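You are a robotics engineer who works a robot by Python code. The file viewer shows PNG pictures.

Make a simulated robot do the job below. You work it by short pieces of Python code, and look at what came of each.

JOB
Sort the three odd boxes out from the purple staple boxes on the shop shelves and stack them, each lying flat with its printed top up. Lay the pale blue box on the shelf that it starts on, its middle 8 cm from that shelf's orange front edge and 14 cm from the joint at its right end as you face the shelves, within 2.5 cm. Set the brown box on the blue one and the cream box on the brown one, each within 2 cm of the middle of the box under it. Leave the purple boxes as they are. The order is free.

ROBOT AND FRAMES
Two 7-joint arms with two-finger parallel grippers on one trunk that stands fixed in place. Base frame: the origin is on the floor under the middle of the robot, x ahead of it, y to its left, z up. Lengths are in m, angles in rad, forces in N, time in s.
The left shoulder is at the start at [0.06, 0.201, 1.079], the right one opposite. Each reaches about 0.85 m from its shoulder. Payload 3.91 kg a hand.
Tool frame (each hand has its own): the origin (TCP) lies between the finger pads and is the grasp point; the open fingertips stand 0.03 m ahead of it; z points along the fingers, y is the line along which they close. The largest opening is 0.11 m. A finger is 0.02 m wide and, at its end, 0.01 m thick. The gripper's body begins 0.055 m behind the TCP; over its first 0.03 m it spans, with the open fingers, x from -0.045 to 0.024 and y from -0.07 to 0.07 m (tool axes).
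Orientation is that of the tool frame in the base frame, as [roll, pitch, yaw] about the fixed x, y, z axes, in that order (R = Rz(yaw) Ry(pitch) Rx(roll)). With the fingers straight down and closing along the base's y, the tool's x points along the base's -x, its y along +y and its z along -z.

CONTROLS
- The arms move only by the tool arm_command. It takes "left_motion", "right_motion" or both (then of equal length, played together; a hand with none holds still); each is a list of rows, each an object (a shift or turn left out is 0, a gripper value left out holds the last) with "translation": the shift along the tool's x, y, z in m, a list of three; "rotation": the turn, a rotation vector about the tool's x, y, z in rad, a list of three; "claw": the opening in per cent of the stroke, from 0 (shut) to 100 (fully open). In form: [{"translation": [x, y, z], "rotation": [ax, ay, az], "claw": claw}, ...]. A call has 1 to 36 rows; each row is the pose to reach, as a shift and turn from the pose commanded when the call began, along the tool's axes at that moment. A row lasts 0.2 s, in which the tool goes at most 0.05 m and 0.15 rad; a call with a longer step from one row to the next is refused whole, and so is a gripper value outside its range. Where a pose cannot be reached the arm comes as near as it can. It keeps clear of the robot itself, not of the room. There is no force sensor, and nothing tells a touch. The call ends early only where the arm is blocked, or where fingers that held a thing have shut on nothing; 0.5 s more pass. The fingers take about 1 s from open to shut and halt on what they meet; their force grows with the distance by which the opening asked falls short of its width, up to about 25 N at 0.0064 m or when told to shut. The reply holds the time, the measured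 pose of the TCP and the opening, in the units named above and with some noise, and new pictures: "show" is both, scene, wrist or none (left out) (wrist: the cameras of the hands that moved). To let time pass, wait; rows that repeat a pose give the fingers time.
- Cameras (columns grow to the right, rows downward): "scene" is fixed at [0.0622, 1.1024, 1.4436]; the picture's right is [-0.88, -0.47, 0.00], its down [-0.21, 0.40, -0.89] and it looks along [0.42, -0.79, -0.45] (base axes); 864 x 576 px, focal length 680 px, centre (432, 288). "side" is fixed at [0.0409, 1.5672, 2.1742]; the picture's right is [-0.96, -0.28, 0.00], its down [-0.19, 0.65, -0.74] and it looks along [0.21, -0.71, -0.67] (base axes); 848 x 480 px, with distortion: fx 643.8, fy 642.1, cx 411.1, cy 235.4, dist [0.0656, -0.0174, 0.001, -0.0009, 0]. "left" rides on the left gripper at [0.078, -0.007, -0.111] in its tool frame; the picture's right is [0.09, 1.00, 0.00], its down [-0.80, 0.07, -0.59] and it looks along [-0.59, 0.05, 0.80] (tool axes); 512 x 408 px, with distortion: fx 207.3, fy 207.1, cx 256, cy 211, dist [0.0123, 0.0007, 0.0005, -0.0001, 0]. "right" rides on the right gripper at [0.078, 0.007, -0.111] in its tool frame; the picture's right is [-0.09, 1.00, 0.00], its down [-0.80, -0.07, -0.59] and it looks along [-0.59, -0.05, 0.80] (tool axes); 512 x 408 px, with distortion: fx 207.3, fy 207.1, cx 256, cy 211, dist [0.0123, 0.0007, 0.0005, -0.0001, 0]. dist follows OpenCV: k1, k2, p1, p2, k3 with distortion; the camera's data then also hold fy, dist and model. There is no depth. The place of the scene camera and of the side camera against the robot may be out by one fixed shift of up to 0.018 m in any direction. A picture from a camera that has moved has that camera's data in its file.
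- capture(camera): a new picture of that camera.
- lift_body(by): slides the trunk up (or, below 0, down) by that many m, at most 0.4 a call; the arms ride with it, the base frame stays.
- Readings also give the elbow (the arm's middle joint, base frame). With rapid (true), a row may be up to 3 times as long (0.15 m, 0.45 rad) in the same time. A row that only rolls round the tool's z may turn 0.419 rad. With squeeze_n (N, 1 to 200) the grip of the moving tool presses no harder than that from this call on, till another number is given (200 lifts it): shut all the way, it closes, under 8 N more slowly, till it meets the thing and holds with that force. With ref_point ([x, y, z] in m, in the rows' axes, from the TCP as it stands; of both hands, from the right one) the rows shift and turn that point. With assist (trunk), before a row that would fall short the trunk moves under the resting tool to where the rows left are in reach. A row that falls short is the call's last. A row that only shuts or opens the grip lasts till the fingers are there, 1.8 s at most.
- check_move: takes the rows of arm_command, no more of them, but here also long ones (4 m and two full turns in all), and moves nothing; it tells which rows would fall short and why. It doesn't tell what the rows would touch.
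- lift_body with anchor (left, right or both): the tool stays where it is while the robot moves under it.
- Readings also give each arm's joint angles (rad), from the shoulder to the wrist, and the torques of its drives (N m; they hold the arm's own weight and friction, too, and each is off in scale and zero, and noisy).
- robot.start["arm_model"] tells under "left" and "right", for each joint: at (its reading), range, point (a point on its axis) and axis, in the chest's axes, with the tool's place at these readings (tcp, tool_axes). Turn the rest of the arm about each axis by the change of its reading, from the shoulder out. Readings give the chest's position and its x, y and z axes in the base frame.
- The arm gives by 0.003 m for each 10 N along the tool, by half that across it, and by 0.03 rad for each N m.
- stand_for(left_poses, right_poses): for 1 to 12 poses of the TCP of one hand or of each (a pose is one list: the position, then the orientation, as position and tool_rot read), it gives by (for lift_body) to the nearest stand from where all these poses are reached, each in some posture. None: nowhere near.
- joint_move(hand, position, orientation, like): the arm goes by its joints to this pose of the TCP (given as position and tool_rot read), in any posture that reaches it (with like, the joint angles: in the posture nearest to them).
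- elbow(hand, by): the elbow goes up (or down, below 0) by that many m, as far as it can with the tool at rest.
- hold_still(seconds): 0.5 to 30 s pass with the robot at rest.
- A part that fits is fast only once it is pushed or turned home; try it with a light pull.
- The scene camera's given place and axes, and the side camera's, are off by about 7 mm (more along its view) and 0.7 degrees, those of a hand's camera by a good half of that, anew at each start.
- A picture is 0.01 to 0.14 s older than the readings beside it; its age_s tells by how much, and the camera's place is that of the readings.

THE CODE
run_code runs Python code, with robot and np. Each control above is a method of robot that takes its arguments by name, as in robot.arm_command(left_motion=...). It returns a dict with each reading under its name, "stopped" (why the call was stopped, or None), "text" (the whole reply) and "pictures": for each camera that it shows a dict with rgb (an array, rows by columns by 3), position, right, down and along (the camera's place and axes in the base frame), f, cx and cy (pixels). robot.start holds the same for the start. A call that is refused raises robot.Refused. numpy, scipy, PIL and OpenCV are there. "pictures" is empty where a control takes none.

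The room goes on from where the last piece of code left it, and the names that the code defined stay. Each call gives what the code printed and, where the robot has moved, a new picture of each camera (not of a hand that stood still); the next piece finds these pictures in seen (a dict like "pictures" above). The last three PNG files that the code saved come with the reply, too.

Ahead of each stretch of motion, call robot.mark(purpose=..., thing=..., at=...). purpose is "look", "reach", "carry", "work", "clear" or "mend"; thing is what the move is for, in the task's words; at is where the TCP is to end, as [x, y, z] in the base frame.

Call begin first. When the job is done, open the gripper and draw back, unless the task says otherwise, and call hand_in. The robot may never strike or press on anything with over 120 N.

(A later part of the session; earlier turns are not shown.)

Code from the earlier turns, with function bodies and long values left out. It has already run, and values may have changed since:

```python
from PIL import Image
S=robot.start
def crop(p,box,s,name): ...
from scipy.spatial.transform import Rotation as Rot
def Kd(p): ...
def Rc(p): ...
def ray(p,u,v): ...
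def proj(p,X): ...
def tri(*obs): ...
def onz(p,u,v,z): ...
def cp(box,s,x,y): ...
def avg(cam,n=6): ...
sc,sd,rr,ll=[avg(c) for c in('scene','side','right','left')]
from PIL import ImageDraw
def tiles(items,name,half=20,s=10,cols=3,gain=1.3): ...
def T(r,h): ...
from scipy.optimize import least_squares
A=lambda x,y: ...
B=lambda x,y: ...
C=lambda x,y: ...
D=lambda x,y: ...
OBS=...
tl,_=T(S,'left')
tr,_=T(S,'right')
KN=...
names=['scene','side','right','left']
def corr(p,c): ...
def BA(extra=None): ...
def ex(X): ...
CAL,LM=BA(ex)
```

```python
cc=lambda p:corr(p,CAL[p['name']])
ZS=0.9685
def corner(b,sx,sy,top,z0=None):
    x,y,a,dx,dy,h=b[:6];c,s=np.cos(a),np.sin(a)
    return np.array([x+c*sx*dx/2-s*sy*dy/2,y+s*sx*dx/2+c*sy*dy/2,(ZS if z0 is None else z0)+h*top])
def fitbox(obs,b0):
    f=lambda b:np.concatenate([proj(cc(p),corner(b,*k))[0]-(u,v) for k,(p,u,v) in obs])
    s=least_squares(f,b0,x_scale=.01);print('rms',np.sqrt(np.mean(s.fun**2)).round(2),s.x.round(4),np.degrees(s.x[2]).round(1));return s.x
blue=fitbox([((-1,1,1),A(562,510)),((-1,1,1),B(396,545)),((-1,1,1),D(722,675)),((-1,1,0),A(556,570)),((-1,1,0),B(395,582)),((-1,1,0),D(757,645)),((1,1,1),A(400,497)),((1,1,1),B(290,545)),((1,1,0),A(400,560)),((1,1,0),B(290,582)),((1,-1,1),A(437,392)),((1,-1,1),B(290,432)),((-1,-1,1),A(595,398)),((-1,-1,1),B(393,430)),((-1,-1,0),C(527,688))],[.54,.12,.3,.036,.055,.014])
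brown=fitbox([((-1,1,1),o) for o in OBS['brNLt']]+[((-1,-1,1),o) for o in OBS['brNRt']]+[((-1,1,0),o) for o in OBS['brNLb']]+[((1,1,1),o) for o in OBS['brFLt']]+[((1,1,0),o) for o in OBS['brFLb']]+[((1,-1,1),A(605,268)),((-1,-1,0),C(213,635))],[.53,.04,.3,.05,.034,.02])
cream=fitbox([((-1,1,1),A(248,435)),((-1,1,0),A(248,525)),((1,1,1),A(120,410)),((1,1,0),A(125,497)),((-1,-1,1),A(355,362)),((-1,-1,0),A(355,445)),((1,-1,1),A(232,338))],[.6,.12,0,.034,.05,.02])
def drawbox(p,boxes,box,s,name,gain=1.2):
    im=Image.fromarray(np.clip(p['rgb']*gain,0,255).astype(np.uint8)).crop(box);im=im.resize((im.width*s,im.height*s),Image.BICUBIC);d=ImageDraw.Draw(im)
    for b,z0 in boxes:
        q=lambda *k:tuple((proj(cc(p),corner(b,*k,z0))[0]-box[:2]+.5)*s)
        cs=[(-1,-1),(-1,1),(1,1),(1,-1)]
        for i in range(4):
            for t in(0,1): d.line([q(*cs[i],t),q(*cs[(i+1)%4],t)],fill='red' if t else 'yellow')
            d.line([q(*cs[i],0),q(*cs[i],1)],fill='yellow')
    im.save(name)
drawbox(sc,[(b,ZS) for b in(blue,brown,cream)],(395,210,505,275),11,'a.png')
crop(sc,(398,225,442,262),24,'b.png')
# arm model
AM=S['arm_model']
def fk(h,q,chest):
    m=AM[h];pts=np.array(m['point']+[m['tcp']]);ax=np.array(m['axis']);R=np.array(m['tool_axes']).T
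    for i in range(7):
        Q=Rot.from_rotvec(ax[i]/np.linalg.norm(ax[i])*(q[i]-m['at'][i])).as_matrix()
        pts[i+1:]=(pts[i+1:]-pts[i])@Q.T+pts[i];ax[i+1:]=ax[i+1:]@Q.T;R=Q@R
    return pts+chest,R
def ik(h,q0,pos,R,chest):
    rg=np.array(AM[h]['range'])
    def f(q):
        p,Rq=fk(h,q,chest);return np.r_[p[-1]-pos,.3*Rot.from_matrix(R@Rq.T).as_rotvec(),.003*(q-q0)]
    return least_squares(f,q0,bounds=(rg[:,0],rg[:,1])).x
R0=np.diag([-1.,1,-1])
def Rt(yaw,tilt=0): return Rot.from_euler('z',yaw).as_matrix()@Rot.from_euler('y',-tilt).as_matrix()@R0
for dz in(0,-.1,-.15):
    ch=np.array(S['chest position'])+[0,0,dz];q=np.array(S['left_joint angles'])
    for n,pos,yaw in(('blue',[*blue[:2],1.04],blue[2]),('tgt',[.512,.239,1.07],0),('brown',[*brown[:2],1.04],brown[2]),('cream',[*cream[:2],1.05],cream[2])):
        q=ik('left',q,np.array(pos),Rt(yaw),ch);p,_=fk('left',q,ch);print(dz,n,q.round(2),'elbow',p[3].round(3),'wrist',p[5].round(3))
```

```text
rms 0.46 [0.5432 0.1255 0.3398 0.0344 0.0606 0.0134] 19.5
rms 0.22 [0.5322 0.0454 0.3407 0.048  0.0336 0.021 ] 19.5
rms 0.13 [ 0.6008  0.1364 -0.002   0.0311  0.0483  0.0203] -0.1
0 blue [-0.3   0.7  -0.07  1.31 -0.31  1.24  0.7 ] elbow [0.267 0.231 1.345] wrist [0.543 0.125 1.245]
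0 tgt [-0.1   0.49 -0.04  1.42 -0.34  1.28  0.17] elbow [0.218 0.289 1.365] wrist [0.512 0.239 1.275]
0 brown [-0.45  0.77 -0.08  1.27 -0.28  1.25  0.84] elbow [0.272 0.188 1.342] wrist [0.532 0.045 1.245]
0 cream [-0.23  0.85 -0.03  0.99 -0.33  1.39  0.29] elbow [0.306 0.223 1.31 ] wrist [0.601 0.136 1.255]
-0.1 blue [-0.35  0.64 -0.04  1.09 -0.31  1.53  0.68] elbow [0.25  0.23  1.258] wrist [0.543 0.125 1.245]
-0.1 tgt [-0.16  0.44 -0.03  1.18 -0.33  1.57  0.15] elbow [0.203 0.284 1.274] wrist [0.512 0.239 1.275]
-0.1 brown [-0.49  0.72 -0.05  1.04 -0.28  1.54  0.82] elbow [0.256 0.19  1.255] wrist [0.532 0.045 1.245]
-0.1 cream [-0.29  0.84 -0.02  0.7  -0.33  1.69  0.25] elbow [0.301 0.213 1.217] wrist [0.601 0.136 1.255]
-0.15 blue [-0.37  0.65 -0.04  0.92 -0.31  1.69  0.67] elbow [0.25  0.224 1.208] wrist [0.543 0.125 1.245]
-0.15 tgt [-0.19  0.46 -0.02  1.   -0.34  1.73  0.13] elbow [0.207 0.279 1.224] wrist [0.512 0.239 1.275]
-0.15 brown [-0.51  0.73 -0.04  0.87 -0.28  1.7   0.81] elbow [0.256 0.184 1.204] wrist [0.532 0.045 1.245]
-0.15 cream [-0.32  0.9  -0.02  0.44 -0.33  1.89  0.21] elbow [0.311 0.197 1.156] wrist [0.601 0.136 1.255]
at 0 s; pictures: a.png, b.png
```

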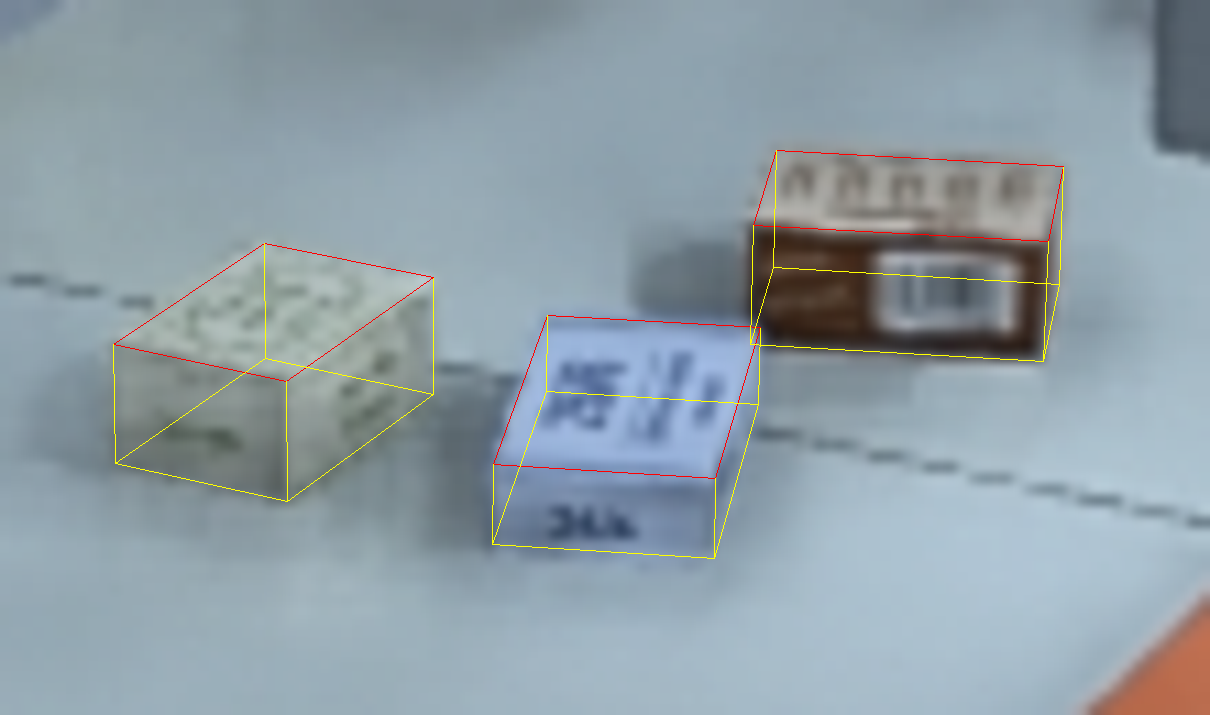

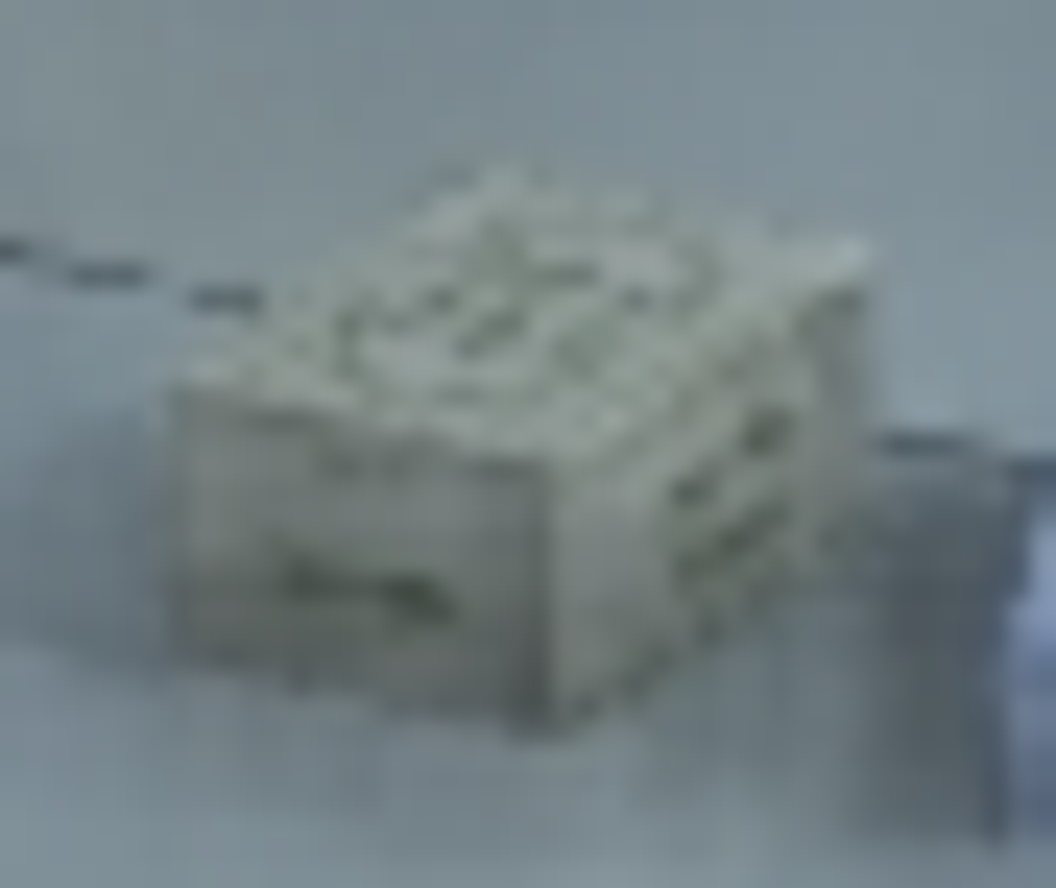

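```python
robot.mark(purpose='reach',thing='pale blue box',at=[0.543,0.1255,1.002])
r=robot.lift_body(by=-0.105)
print(r['text'])
CMD={'p':T(r,'left')[0],'R':R0.copy()}
def row(pos,R,claw=None):
    d={'translation':(CMD['R'].T@(np.array(pos)-CMD['p'])).tolist(),'rotation':Rot.from_matrix(CMD['R'].T@R).as_rotvec().tolist()}
    if claw is not None:d['claw']=float(claw)
    return d
TG=np.array([0.512,0.2394])
seq=[([*blue[:2],1.04],blue[2]),([*blue[:2],1.001],blue[2]),([*TG,1.02],0),([*TG,1.001],0),([*TG,1.04],0),([*brown[:2],1.04],brown[2]),([*brown[:2],1.003],brown[2]),([*brown[:2],1.03],brown[2]),([*TG,1.03],np.pi/2),([*TG,1.055],np.pi/2),([*cream[:2],1.035],0),([*cream[:2],1.003],0),([*TG,1.055],0),([*TG,1.07],0)]
print(robot.check_move(left_motion=[row(p,Rt(a)) for p,a in seq])['text'])
```

```text
t: 1.8
left_position: [0.37, 0.2494, 1.0439]
left_tool_rot: [-3.14, -0.002, -3.142]
left_width: 0.1098
left_joint angles: [-0.154, 0.021, 0.007, 1.754, -0.349, 1.435, 0.22]
left_joint torques: [-1.96, -5.52, 1.88, -5.11, -0.03, -0.06, 0.04]
left_elbow: [0.0671, 0.3143, 1.2932]
right_position: [0.3762, -0.0226, 1.0441]
right_tool_rot: [-3.14, -0.002, 3.141]
right_width: 0.1101
right_joint angles: [-0.595, 0.368, 0.131, 1.593, -0.311, 1.429, 0.806]
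right_joint torques: [-2.92, -7.91, 1.72, -5.69, -0.06, 0.07, 0.05]
right_elbow: [0.1621, -0.2446, 1.2952]
trunk travel left (down, up): [-0.418, 0.172]
chest position: [0.0018, 0.001, 0.9736]
chest axes: [[1.0, 0.0, -0.0012], [0.0, 1.0, -0.0005], [0.0012, 0.0005, 1.0]]
every row is in reach
at 2 s; pictures: scene, right, left, side
```

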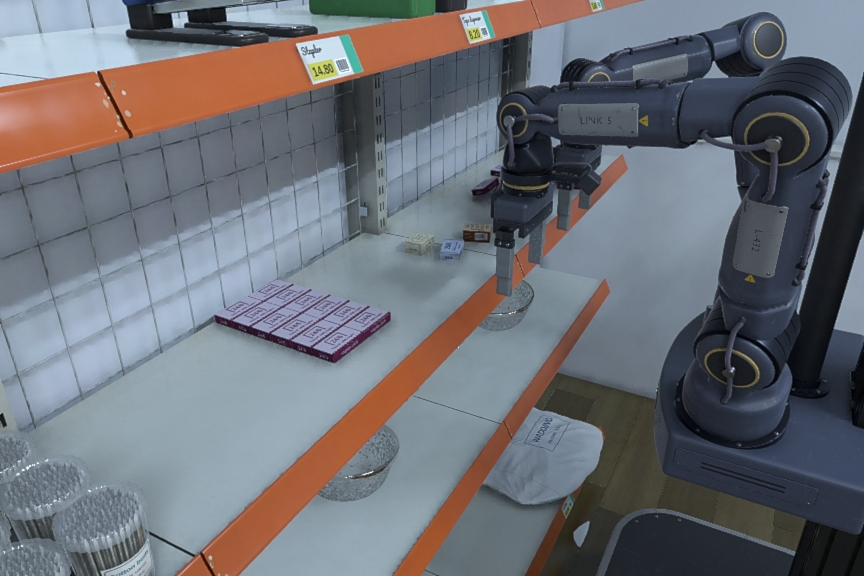

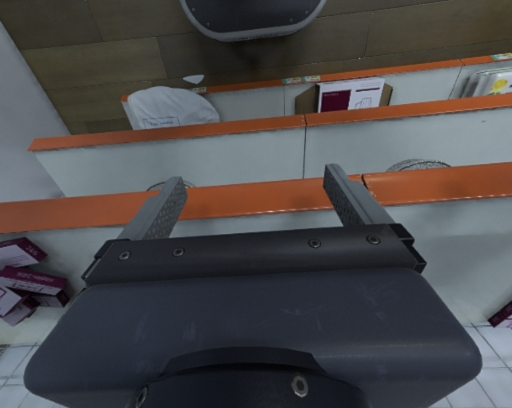

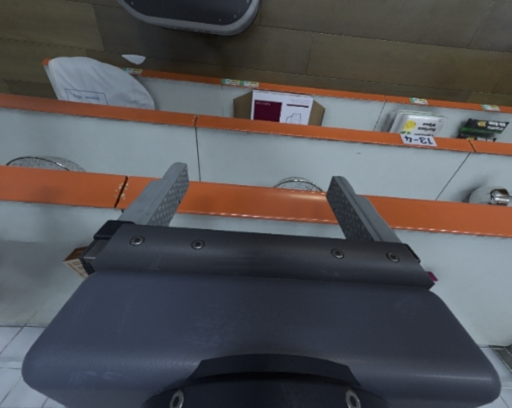

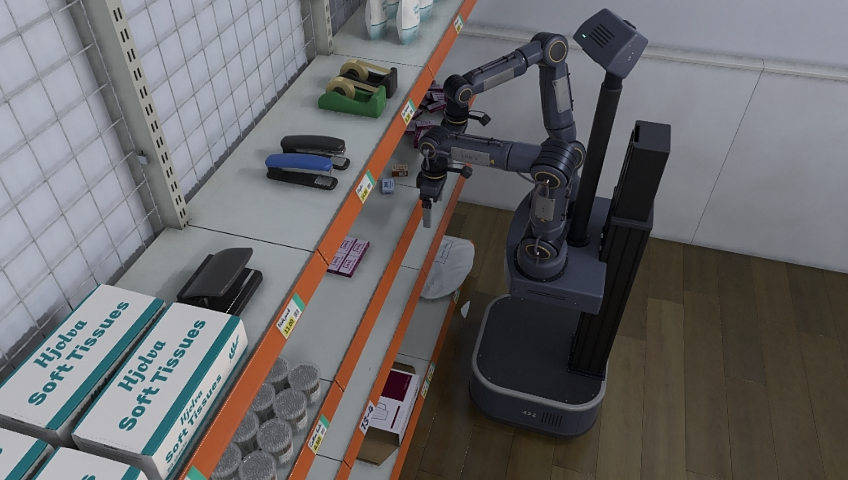

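```python
def avgn(c,n=5):
    p=avg(c,n);p['name']=c;return p
sc1,rr1,ll1=avgn('scene'),avgn('right'),avgn('left')
CMD={'p':np.array([0.3699,0.249,1.0432]),'R':R0.copy(),'yaw':0.,'claw':100.}
def play(poses,**kw):
    rows=[row(p,Rt(a),c) for p,a,c in poses]
    r=robot.arm_command(left_motion=rows,**kw)
    p,a,_=poses[-1];CMD.update(p=np.array(p,float),R=Rt(a),yaw=a)
    cs=[c for _,_,c in poses if c is not None]
    if cs:CMD['claw']=cs[-1]
    print('stopped',r['stopped'],'cmd',CMD['p'].round(4),'meas',r['left_position'],r['left_tool_rot'],'w',r['left_width'],'elbow',r['left_elbow'],'chest',r['chest position'],'tq',r['left_joint torques'])
    return r
def line(p1,a1,n,c1=None,p0=None,a0=None):
    p0=CMD['p'] if p0 is None else np.array(p0);a0=CMD['yaw'] if a0 is None else a0;out=[]
    for i in range(1,n+1):
        s=.5-.5*np.cos(np.pi*i/n)
        out.append((p0+(np.array(p1)-p0)*s,a0+(a1-a0)*s,c1))
    return out
robot.mark(purpose='reach',thing='pale blue box',at=[0.543,0.1255,1.002])
r=play(line([*blue[:2],1.036],blue[2],9,c1=69))
sc2,ll2,sd2=avgn('scene'),avgn('left'),avgn('side')
drawbox(ll2,[(b,ZS) for b in(blue,brown,cream)],(110,70,350,240),5,'a.png')
crop(ll2,(110,70,350,240),5,'b.png')
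```

```text
stopped None cmd [0.5432 0.1255 1.036 ] meas [0.5437, 0.1245, 1.0359] [3.139, 0.003, -2.806] w 0.076 elbow [0.2483, 0.2358, 1.2508] chest [0.002, -0.0002, 0.9735] tq [-4.51, -15.2, 1.94, -5.2, 0.01, 0.04, -0.04]
at 5 s; pictures: scene, left, side, a.png, b.png
```

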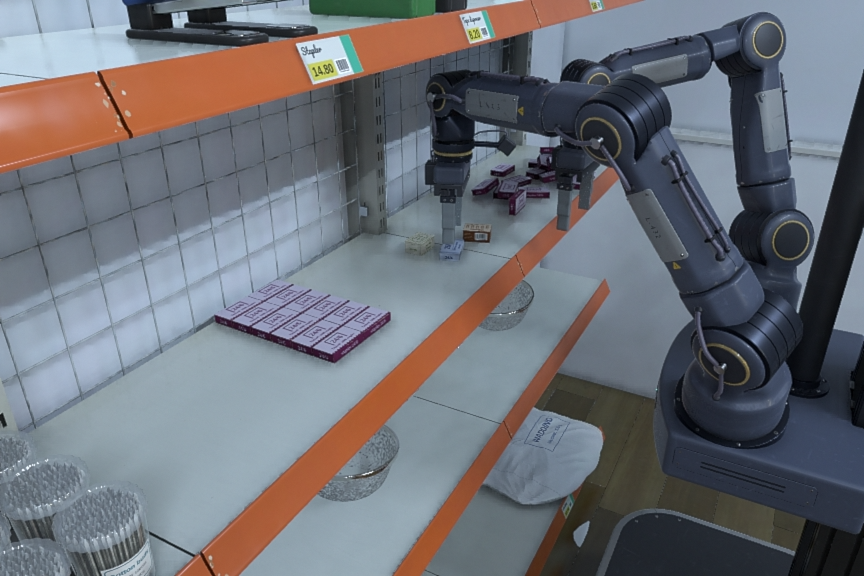

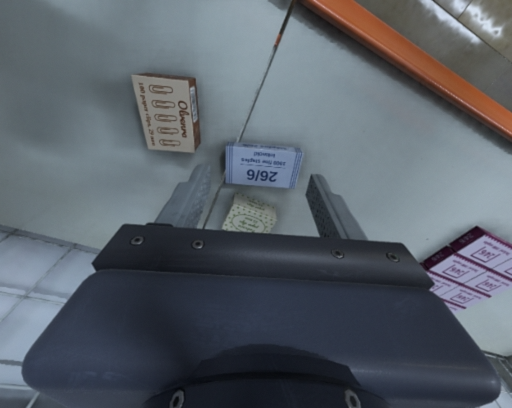

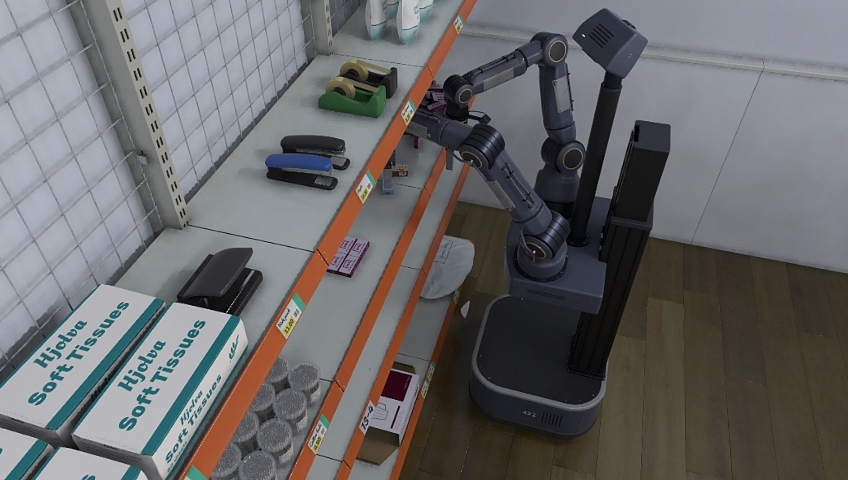

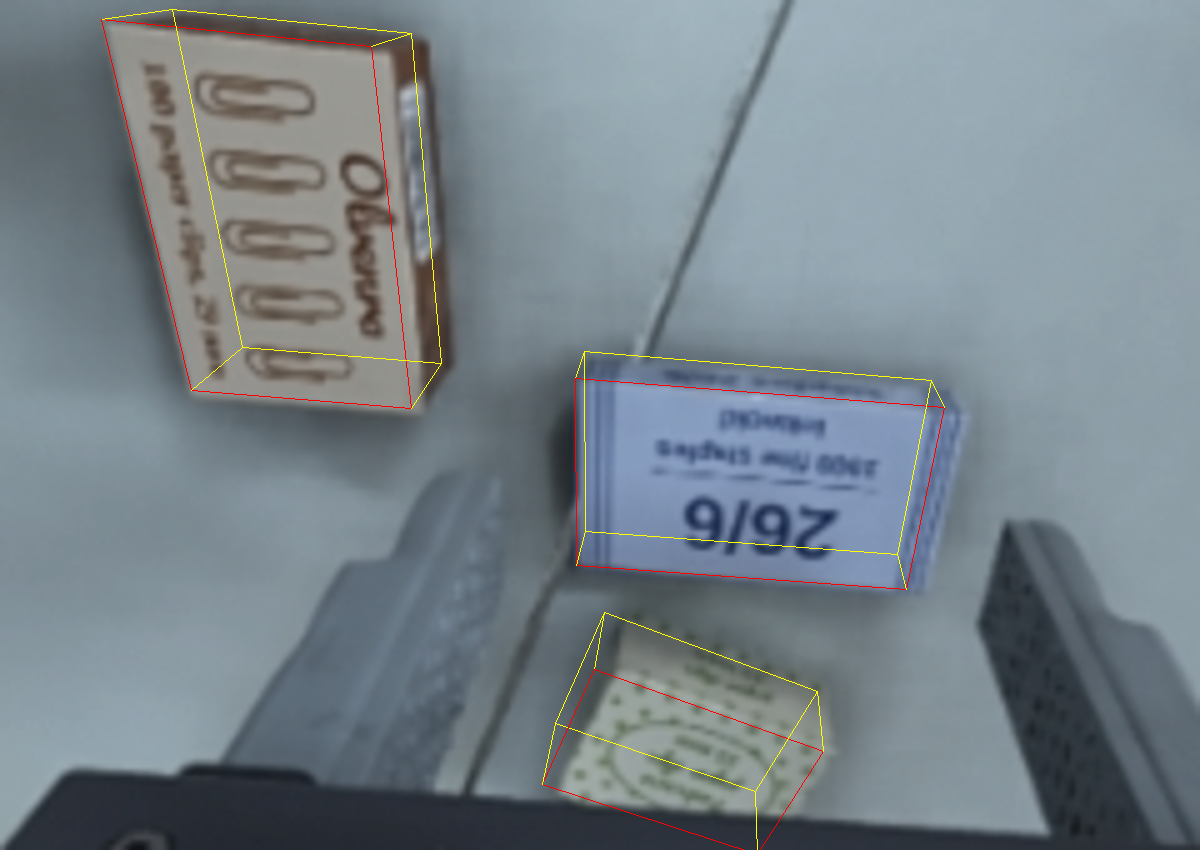

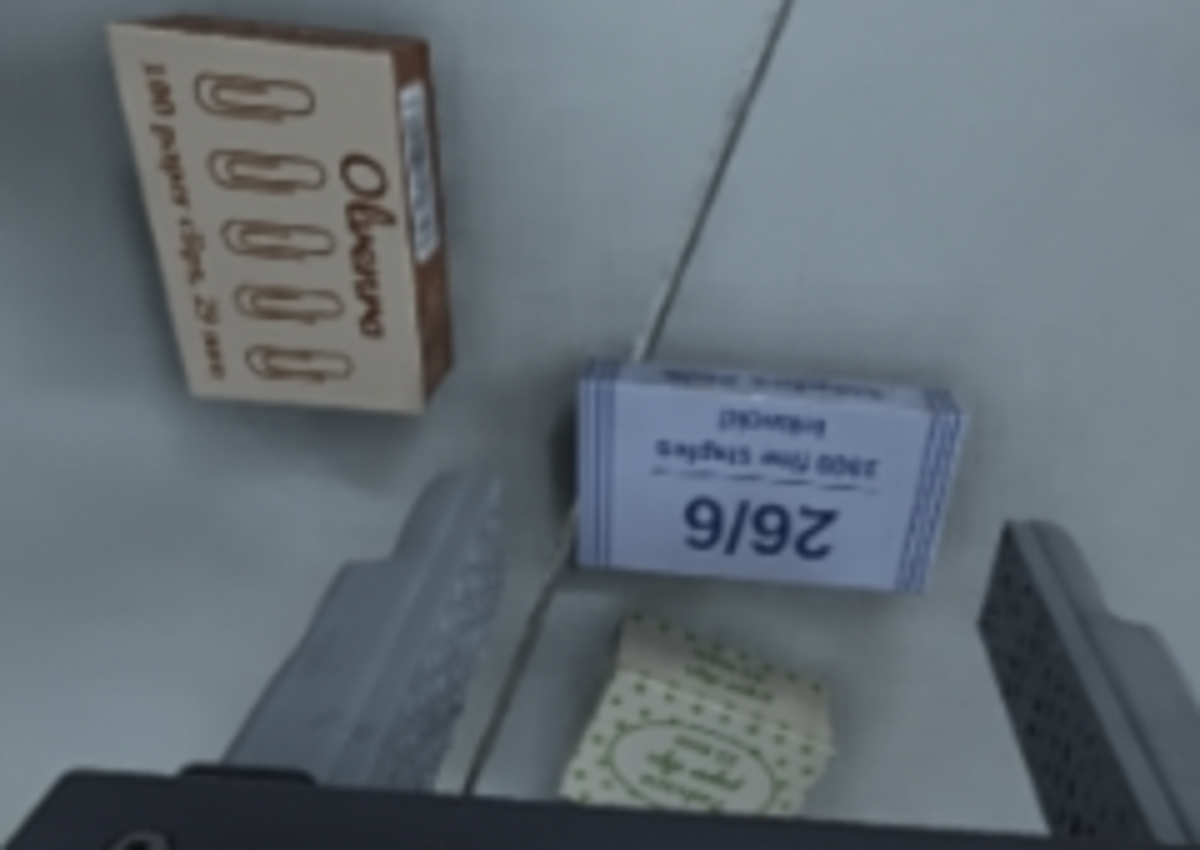

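```python
E=lambda x,y:(ll2,*cp((110,70),5,x,y))
tiles([(ll2,300,12),(ll2,478,232),(ll1,124,185),(ll1,118,200),(rr1,364,182),(sc2,449,235),(sc1,503,285),(sc1,535,255),(ll1,72,260)],'a.png',gain=1.5)
for k,p in(('Jt',ll1),('Jb',ll1),('Jt',rr1),('Jb',rr1),('pFRb',ll2),('pFRt',ll2),('Jt',ll2),('brNRt',ll1)): print(k,proj(cc(p),LM[k]).round(1))
```

```text
Jt [[114.6 208.3]]
Jb [[126.5 177.1]]
Jt [[371.8 206. ]]
Jb [[361.4 175. ]]
pFRb [[476.8 224.7]]
pFRt [[486.1 232.6]]
Jt [[297.1 -14. ]]
brNRt [[ 63.5 262.2]]
at 5 s; pictures: a.png
```

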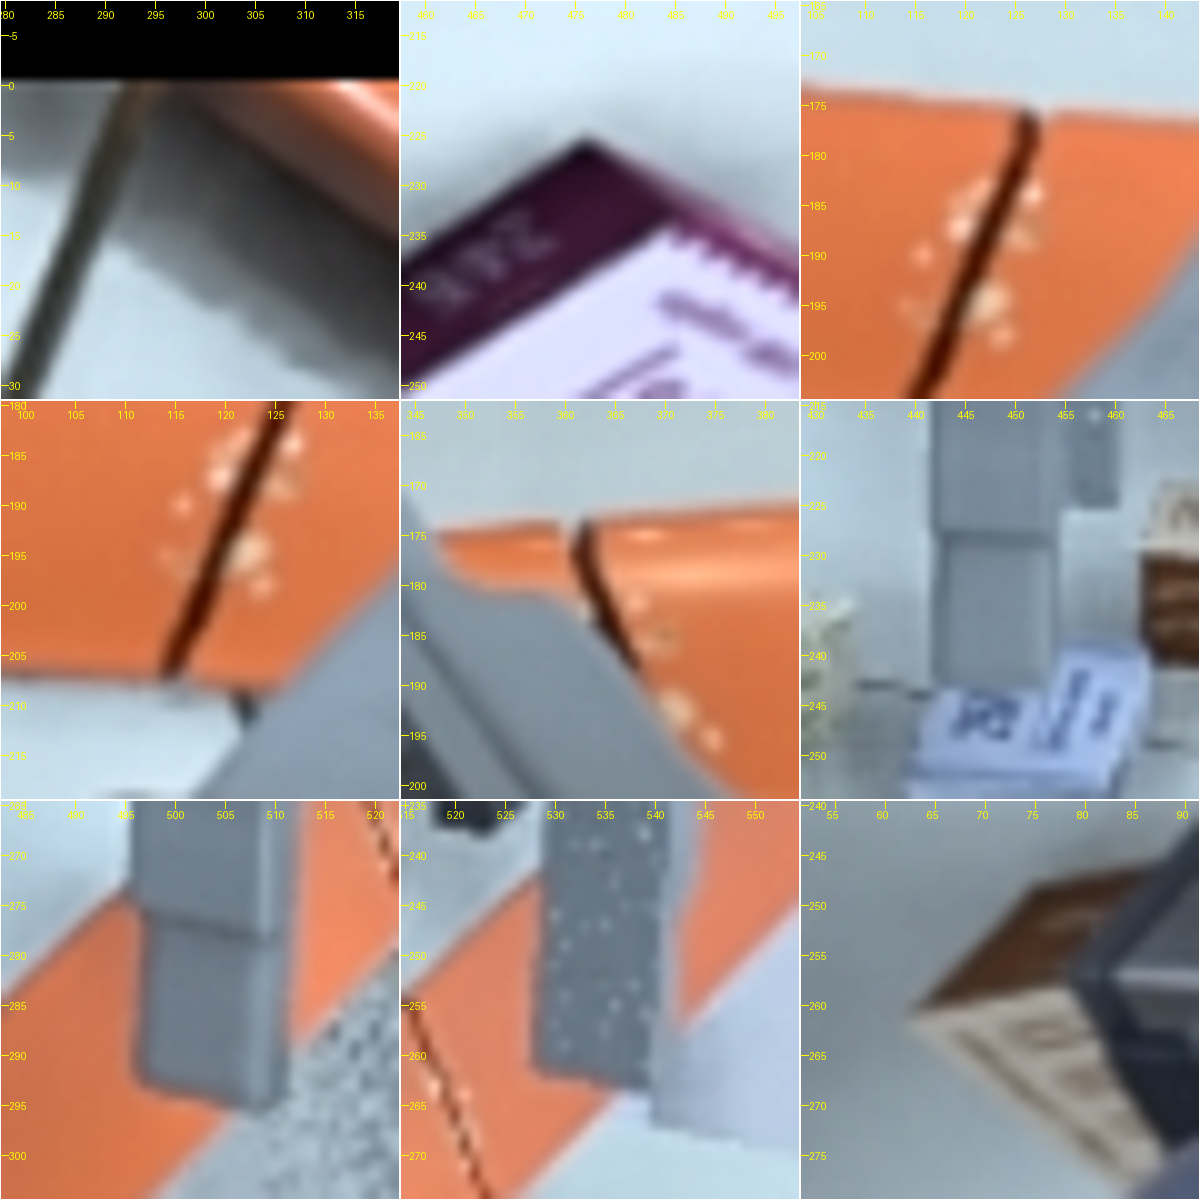

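```python
BO={'blue':[((-1,1,1),A(562,500)),((-1,1,1),B(396,545)),((-1,1,1),D(735,672)),((-1,1,0),A(556,570)),((-1,1,0),B(395,582)),((-1,1,0),D(757,645)),((1,1,1),A(400,497)),((1,1,1),B(290,545)),((1,1,0),A(400,560)),((1,1,0),B(290,582)),((1,-1,1),A(437,392)),((1,-1,1),B(290,432)),((-1,-1,1),A(595,398)),((-1,-1,1),B(393,430)),((-1,-1,0),C(527,688)),
((-1,-1,1),E(579,380)),((-1,-1,0),E(588,359)),((-1,1,1),E(967,412)),((-1,1,0),E(952,388)),((1,1,1),E(925,592)),((1,-1,1),E(579,567))],
'brown':[((-1,1,1),o) for o in OBS['brNLt']]+[((-1,-1,1),o) for o in OBS['brNRt']]+[((-1,1,0),o) for o in OBS['brNLb']]+[((1,1,1),o) for o in OBS['brFLt']]+[((1,1,0),o) for o in OBS['brFLb']]+[((1,-1,1),A(605,268)),((-1,-1,0),C(213,635)),
((-1,-1,1),E(108,25)),((-1,1,1),E(392,53)),((-1,1,0),E(430,41)),((1,1,1),E(423,413)),((1,1,0),E(454,367)),((1,-1,1),E(192,396)),((-1,-1,0),E(178,15)),((-1,-1,1),(ll1,62,261)),((-1,-1,0),(ll1,75,248))],
'cream':[((-1,1,1),A(248,435)),((-1,1,0),A(248,525)),((1,1,1),A(120,410)),((1,1,0),A(125,497)),((-1,-1,1),A(355,362)),((-1,-1,0),A(355,445)),((1,-1,1),A(232,338)),
((-1,-1,0),E(624,614)),((-1,-1,1),E(615,668)),((-1,1,0),E(826,685)),((-1,1,1),E(834,748)),((1,-1,1),E(558,795))]}
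for k in list(OBS):
    if k[:2] in('br','bl'): del OBS[k]
OBS['Jt']+=[(ll1,114.4,207.6)];OBS['Jb']+=[(ll1,126.5,175.6),(rr1,361.8,173.6)]
OBS['pFRb']+=[(ll2,476.2,224.8)];OBS['pFRt']+=[(ll2,486,232.6)]
t1=np.array([0.37,0.2492,1.0435]);t2=np.array([0.5435,0.125,1.036]);R2=Rt(blue[2])
KN+=[(t1+[0,.065,-.03],(sc1,502.5,294.3),1.),(t1+[0,-.055,-.03],(sc1,533.5,262.7),1.),(t2+R2@[0,.048,.03],(sc2,447.5,243.3),1.),
(t2+R2@[0,.038,.03],E(992,573),1.5),(t2+R2@[0,-.038,.03],E(502,530),1.5)]
def BA2():
    keys=list(OBS);X0=np.array([LM[k] for k in keys]);bn=list(BO)
    def f(x):
        c=dict(zip(names,x[:24].reshape(4,6)));zs=x[24];bs=x[25:43].reshape(3,6);X=dict(zip(keys,x[43:].reshape(-1,3)));r=[];cache={}
        def pr(p,Xi):
            if id(p) not in cache: cache[id(p)]=corr(p,c[p['name']])
            return proj(cache[id(p)],Xi)[0]
        for k in keys:
            for p,u,v in OBS[k]: r+=list((pr(p,X[k])-(u,v))/.5)
        for n,b in zip(bn,bs):
            for k,(p,u,v) in BO[n]: r+=list((pr(p,corner(b,*k,zs))-(u,v))/.5)
        for Xi,(p,u,v),s in KN: r+=list((pr(p,Xi)-(u,v))/s)
        for n in names: r+=list(c[n]/(np.r_[[.01]*6] if n in('scene','side') else np.r_[[.003]*3,[.006]*3]))
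        r+=[(X[a][2]-X[b][2])/.001 for a,b in(('Jt','midLJtop'),('loEt','loJt'),('loEb','loJb'),('pFRt','pBRt'))]+[(X[a][2]-zs)/.0005 for a in('pFRb','pFLb')]
        return np.array(r)
    s=least_squares(f,np.r_[np.concatenate([CAL[n] for n in names]),ZS,blue,brown,cream,X0.ravel()],loss='soft_l1',x_scale=.01)
    print('rms',np.sqrt(np.mean(s.fun**2)),'max',abs(s.fun).max(),'sd zs',np.sqrt(np.linalg.inv(s.jac.T@s.jac)[24,24]))
    return dict(zip(names,s.x[:24].reshape(4,6))),s.x[24],s.x[25:43].reshape(3,6),dict(zip(keys,s.x[43:].reshape(-1,3)))
CAL,ZS,(blue,brown,cream),LM=BA2()
print(ZS);[print(b.round(4),np.degrees(b[2]).round(1)) for b in(blue,brown,cream)]
for k in('Jt','Jb','midLJtop','upJbot','pFRb'):print(k,LM[k].round(4))
print('joint line',onz(cc(ll2),285,20,ZS),onz(cc(ll2),*E(478,780)[1:],ZS))
print(CAL)
```

```text
rms 0.6539587387280644 max 2.8937182578293346 sd zs 0.0008969585427475174
0.9687455397474394
[0.5425 0.1278 0.3441 0.0342 0.0637 0.0137] 19.7
[0.5324 0.0466 0.3411 0.0482 0.0354 0.021 ] 19.5
[0.5998 0.1395 0.0058 0.0327 0.0464 0.0206] 0.3
Jt [0.4359 0.0998 0.977 ]
Jb [0.4165 0.0998 0.9408]
midLJtop [0.433  0.8181 0.9767]
upJbot [0.4152 0.8187 1.3393]
pFRb [0.5112 0.3809 0.9686]
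joint line [0.4494 0.0999 0.9687] [0.6392 0.1019 0.9687]
{'scene': array([ 0.00916829, -0.00181802,  0.00563173,  0.00215043, -0.00312771,
       -0.00239174]), 'side': array([ 1.09371295e-02,  3.33157921e-04, -6.82336788e-06, -2.94624473e-03,
       -5.27541914e-03, -9.27727457e-03]), 'right': array([-0.00018097,  0.0034809 , -0.00270522,  0.00150524,  0.00782623,
       -0.00205595]), 'left': array([-2.62422759e-03,  3.03884098e-03, -2.94793867e-03, -3.63493871e-04,
        5.11764417e-05, -6.00908519e-03])}
at 5 s; pictures: none, as the robot has not moved
```

```python
zg=ZS+0.033
robot.mark(purpose='reach',thing='pale blue box',at=[float(blue[0]),float(blue[1]),float(zg)])
ps=line([*blue[:2],zg],blue[2],4)
ps=[(np.r_[blue[:2],p[2]] if i else p,a,c) for i,(p,a,c) in enumerate(ps)]
r=play(ps+[(ps[-1][0],blue[2],0)],squeeze_n=12)
l3=avgn('left',3);s3=avgn('scene',3)
drawbox(l3,[(b,ZS) for b in(blue,brown)],(110,70,350,250),5,'a.png')
crop(s3,(395,200,505,275),10,'b.png')
```

```text
stopped None cmd [0.5425 0.1278 1.0017] meas [0.5404, 0.1275, 1.0029] [3.142, -0.001, -2.8] w 0.0645 elbow [0.2468, 0.2429, 1.2528] chest [0.0019, -0.0002, 0.9736] tq [-4.27, -13.67, 1.72, -5.13, 0.0, 0.2, 0.01]
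at 7 s; pictures: scene, left, side, a.png, b.png
```

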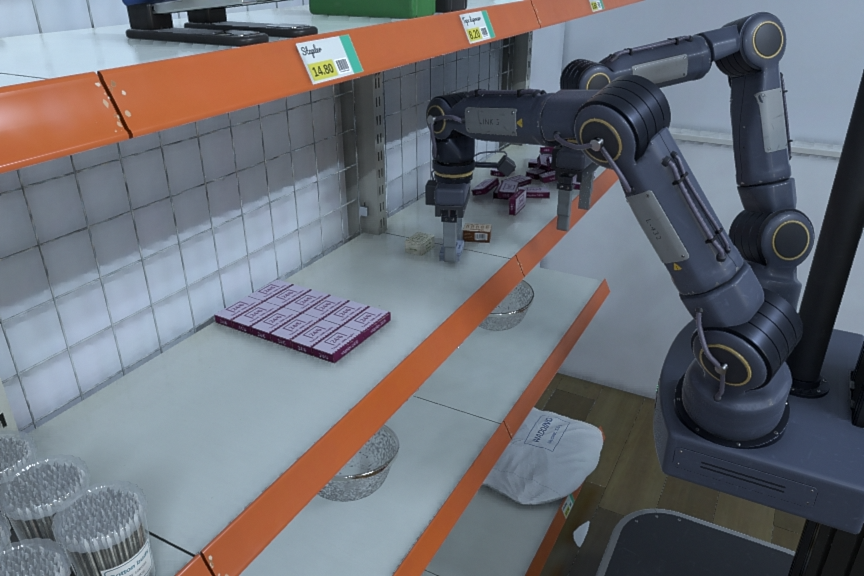

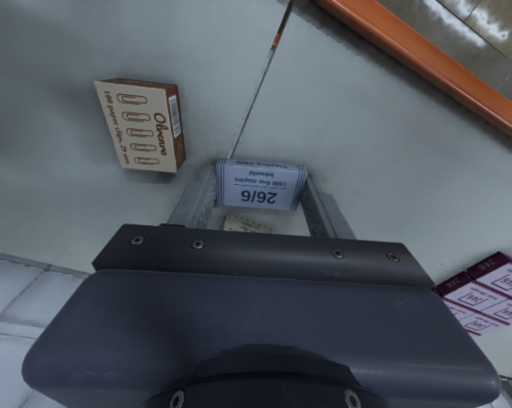

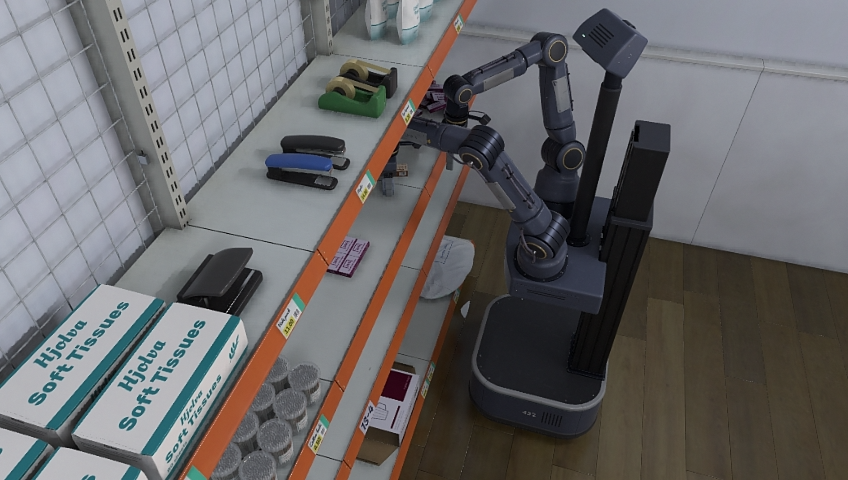

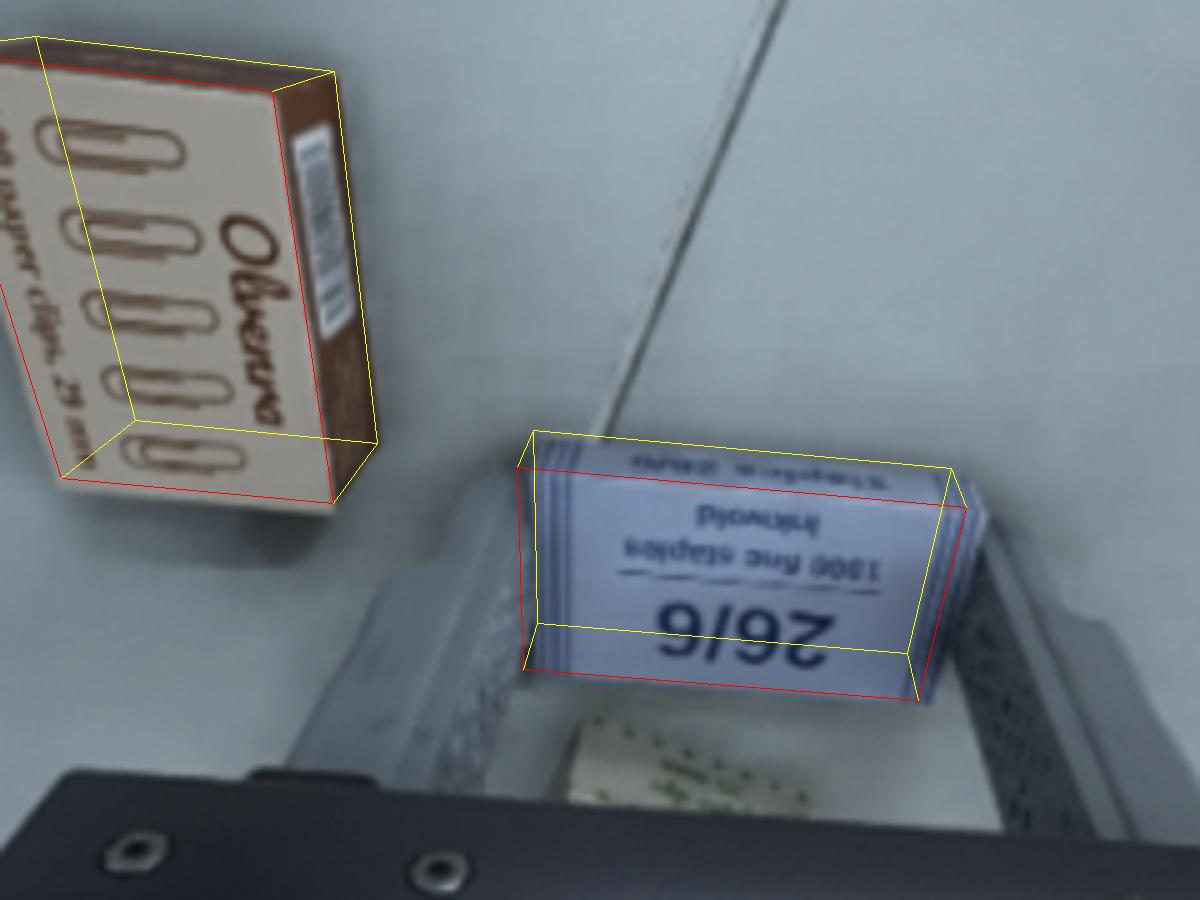

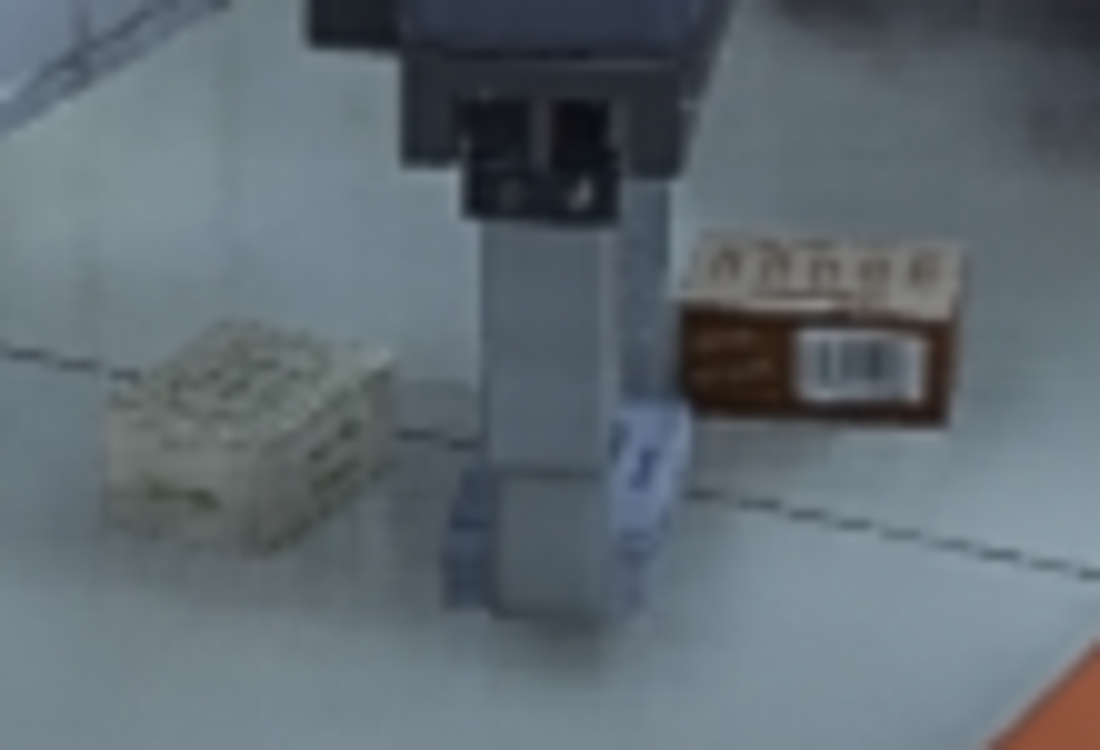

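```python
TG=np.array([0.511,0.240])
def sm(t):
    t=np.clip(t,0,1);return t*t*(3-2*t)
def arc(p1,a1,ztop,n,up=.28,down=.32,h0=.12,h1=.8,claw=None,clawat=0.,ztop2=None):
    p0=CMD['p'];a0=CMD['yaw'];p1=np.array(p1,float);out=[];z2=ztop if ztop2 is None else ztop2
    for i in range(1,n+1):
        t=i/n;s=sm((t-h0)/(h1-h0))
        z=p0[2]+(ztop-p0[2])*sm(t/up)+(z2-ztop)*sm(s/.7)+(p1[2]-z2)*sm((t-(1-down))/down)
        out.append((np.r_[p0[:2]+(p1[:2]-p0[:2])*s,z],a0+(a1-a0)*s,claw if t>=clawat else None))
    return out
robot.mark(purpose='carry',thing='pale blue box',at=[0.511,0.240,float(zg)])
r=play(arc([*TG,zg+.0003],0.,zg+.025,12))
l4=avgn('left',3);s4=avgn('scene',3)
bl2=np.r_[TG,0,blue[3],.065,blue[5]]
drawbox(l4,[(bl2,ZS)],(150,100,370,250),5,'a.png')
u,v=proj(cc(s4),[*TG,ZS])[0].astype(int)
drawbox(s4,[(bl2,ZS)],(u-50,v-45,u+50,v+30),10,'b.png')
```

```text
stopped None cmd [0.511 0.24  1.002] meas [0.51, 0.2417, 1.002] [-3.138, -0.003, 3.139] w 0.0645 elbow [0.2045, 0.2951, 1.265] chest [0.0017, -0.0, 0.9736] tq [-3.67, -12.47, 1.52, -4.56, -0.16, -0.04, 0.06]
at 10 s; pictures: scene, left, side, a.png, b.png
```

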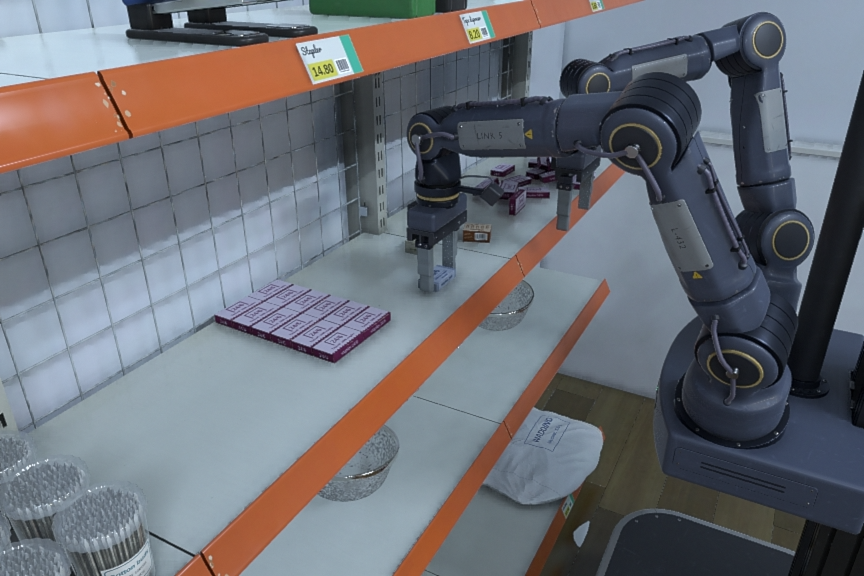

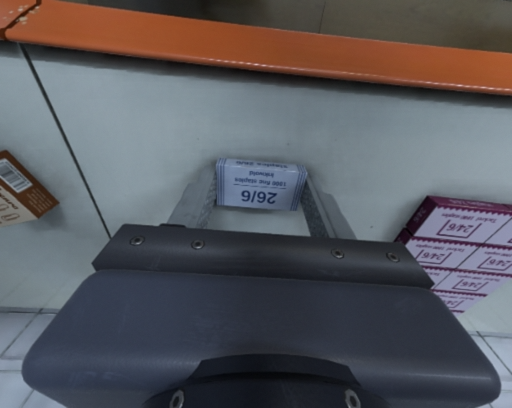

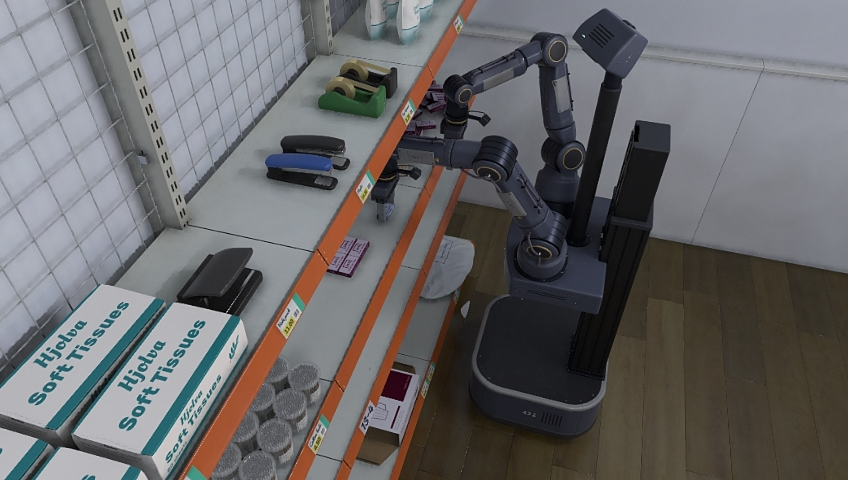

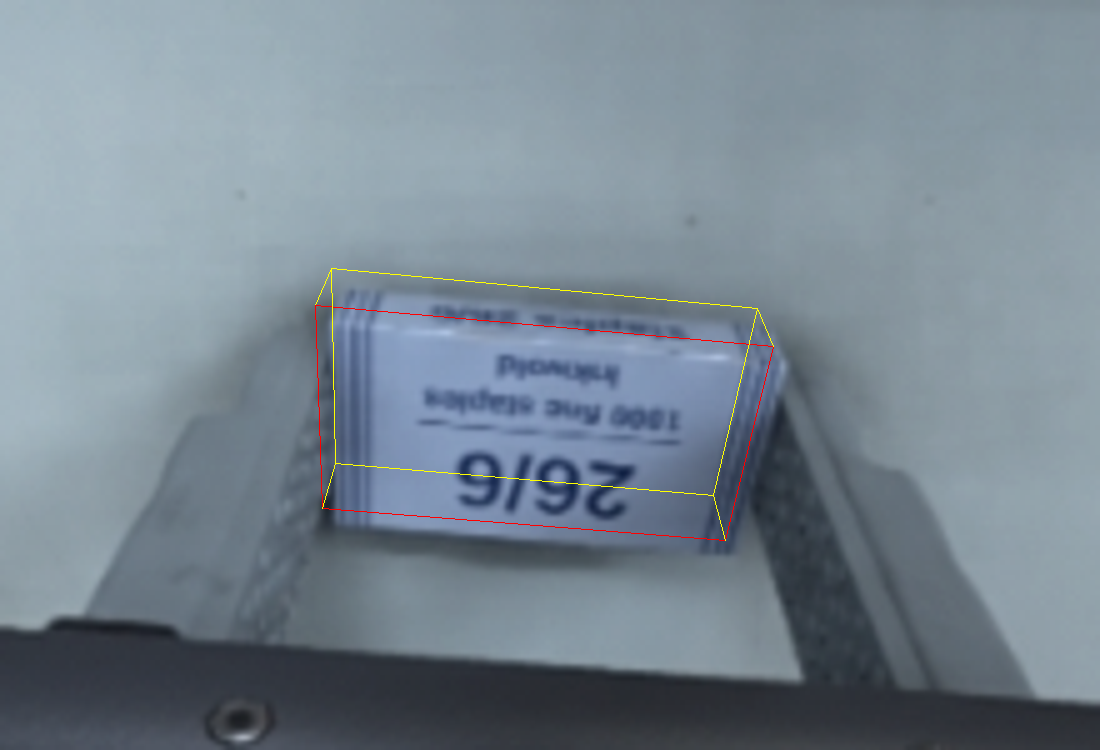

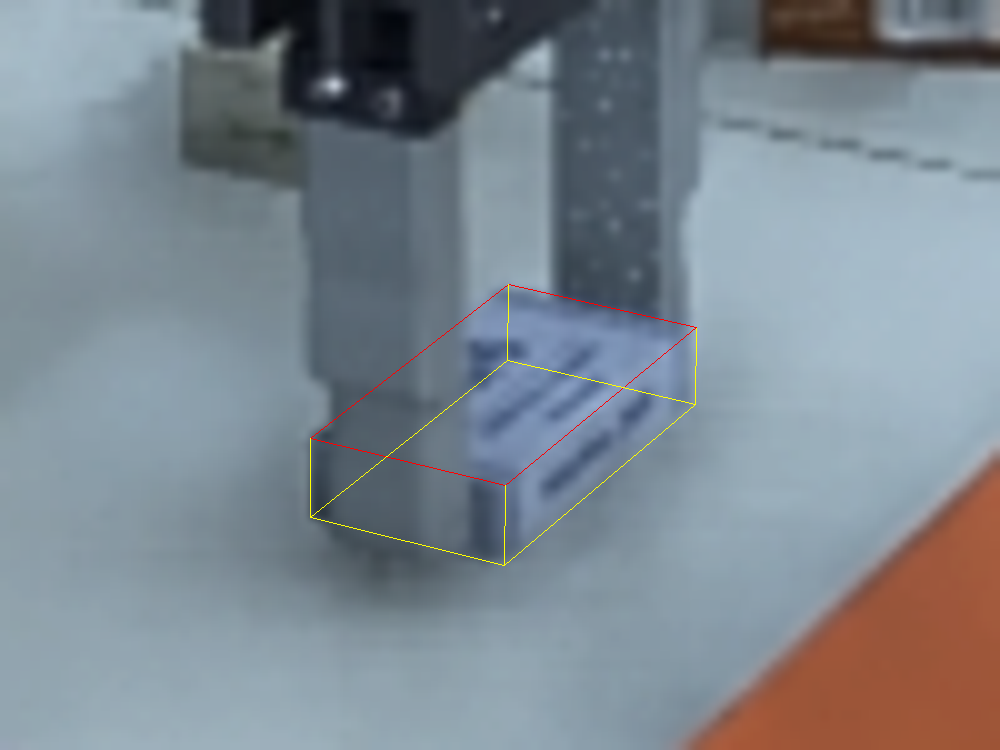

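```python
print('joint',onz(cc(l4),61,130,ZS),'rail top',onz(cc(l4),260,68,.977),'blue mid',onz(cc(l4),260,188,ZS+.0137))
ab=brown[2]-np.pi/2;zb=ZS+.035
ps=arc([*brown[:2],zb],ab,1.037,17,up=.2,down=.25,h0=.12,h1=.78)
ck=robot.check_move(left_motion=[row(p,Rt(a)) for p,a,c in ps])['text'];print(ck)
assert 'every row' in ck
robot.mark(purpose='clear',thing='pale blue box',at=CMD['p'].tolist())
r=play([(CMD['p'],0.,70)])
robot.mark(purpose='reach',thing='brown box',at=[float(brown[0]),float(brown[1]),float(zb)])
r=play(ps)
l5=avgn('left',3);s5=avgn('scene',3)
drawbox(l5,[(brown,ZS)],(150,100,370,250),5,'a.png')
drawbox(s5,[(bl2,ZS),(brown,ZS),(cream,ZS)],(395,200,515,300),9,'b.png')
```

```text
joint [0.4877 0.1005 0.9687] rail top [0.4383 0.2349 0.977 ] blue mid [0.5126 0.2427 0.9824]
every row is in reach
stopped None cmd [0.511 0.24  1.002] meas [0.5103, 0.2414, 1.0012] [-3.138, -0.003, 3.139] w 0.0773 elbow [0.2045, 0.2951, 1.265] chest [0.0018, 0.0001, 0.9735] tq [-4.29, -13.3, 2.21, -5.35, 0.02, 0.04, 0.02]
Traceback (most recent call last):
  File "code13", line 10, in <module>
    r=play(ps)
  File "code8", line 8, in play
    r=robot.arm_command(left_motion=rows,**kw)
Refused: row 7 steps farther than a row can; nothing moved
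at 11 s; pictures: scene, left, side
```

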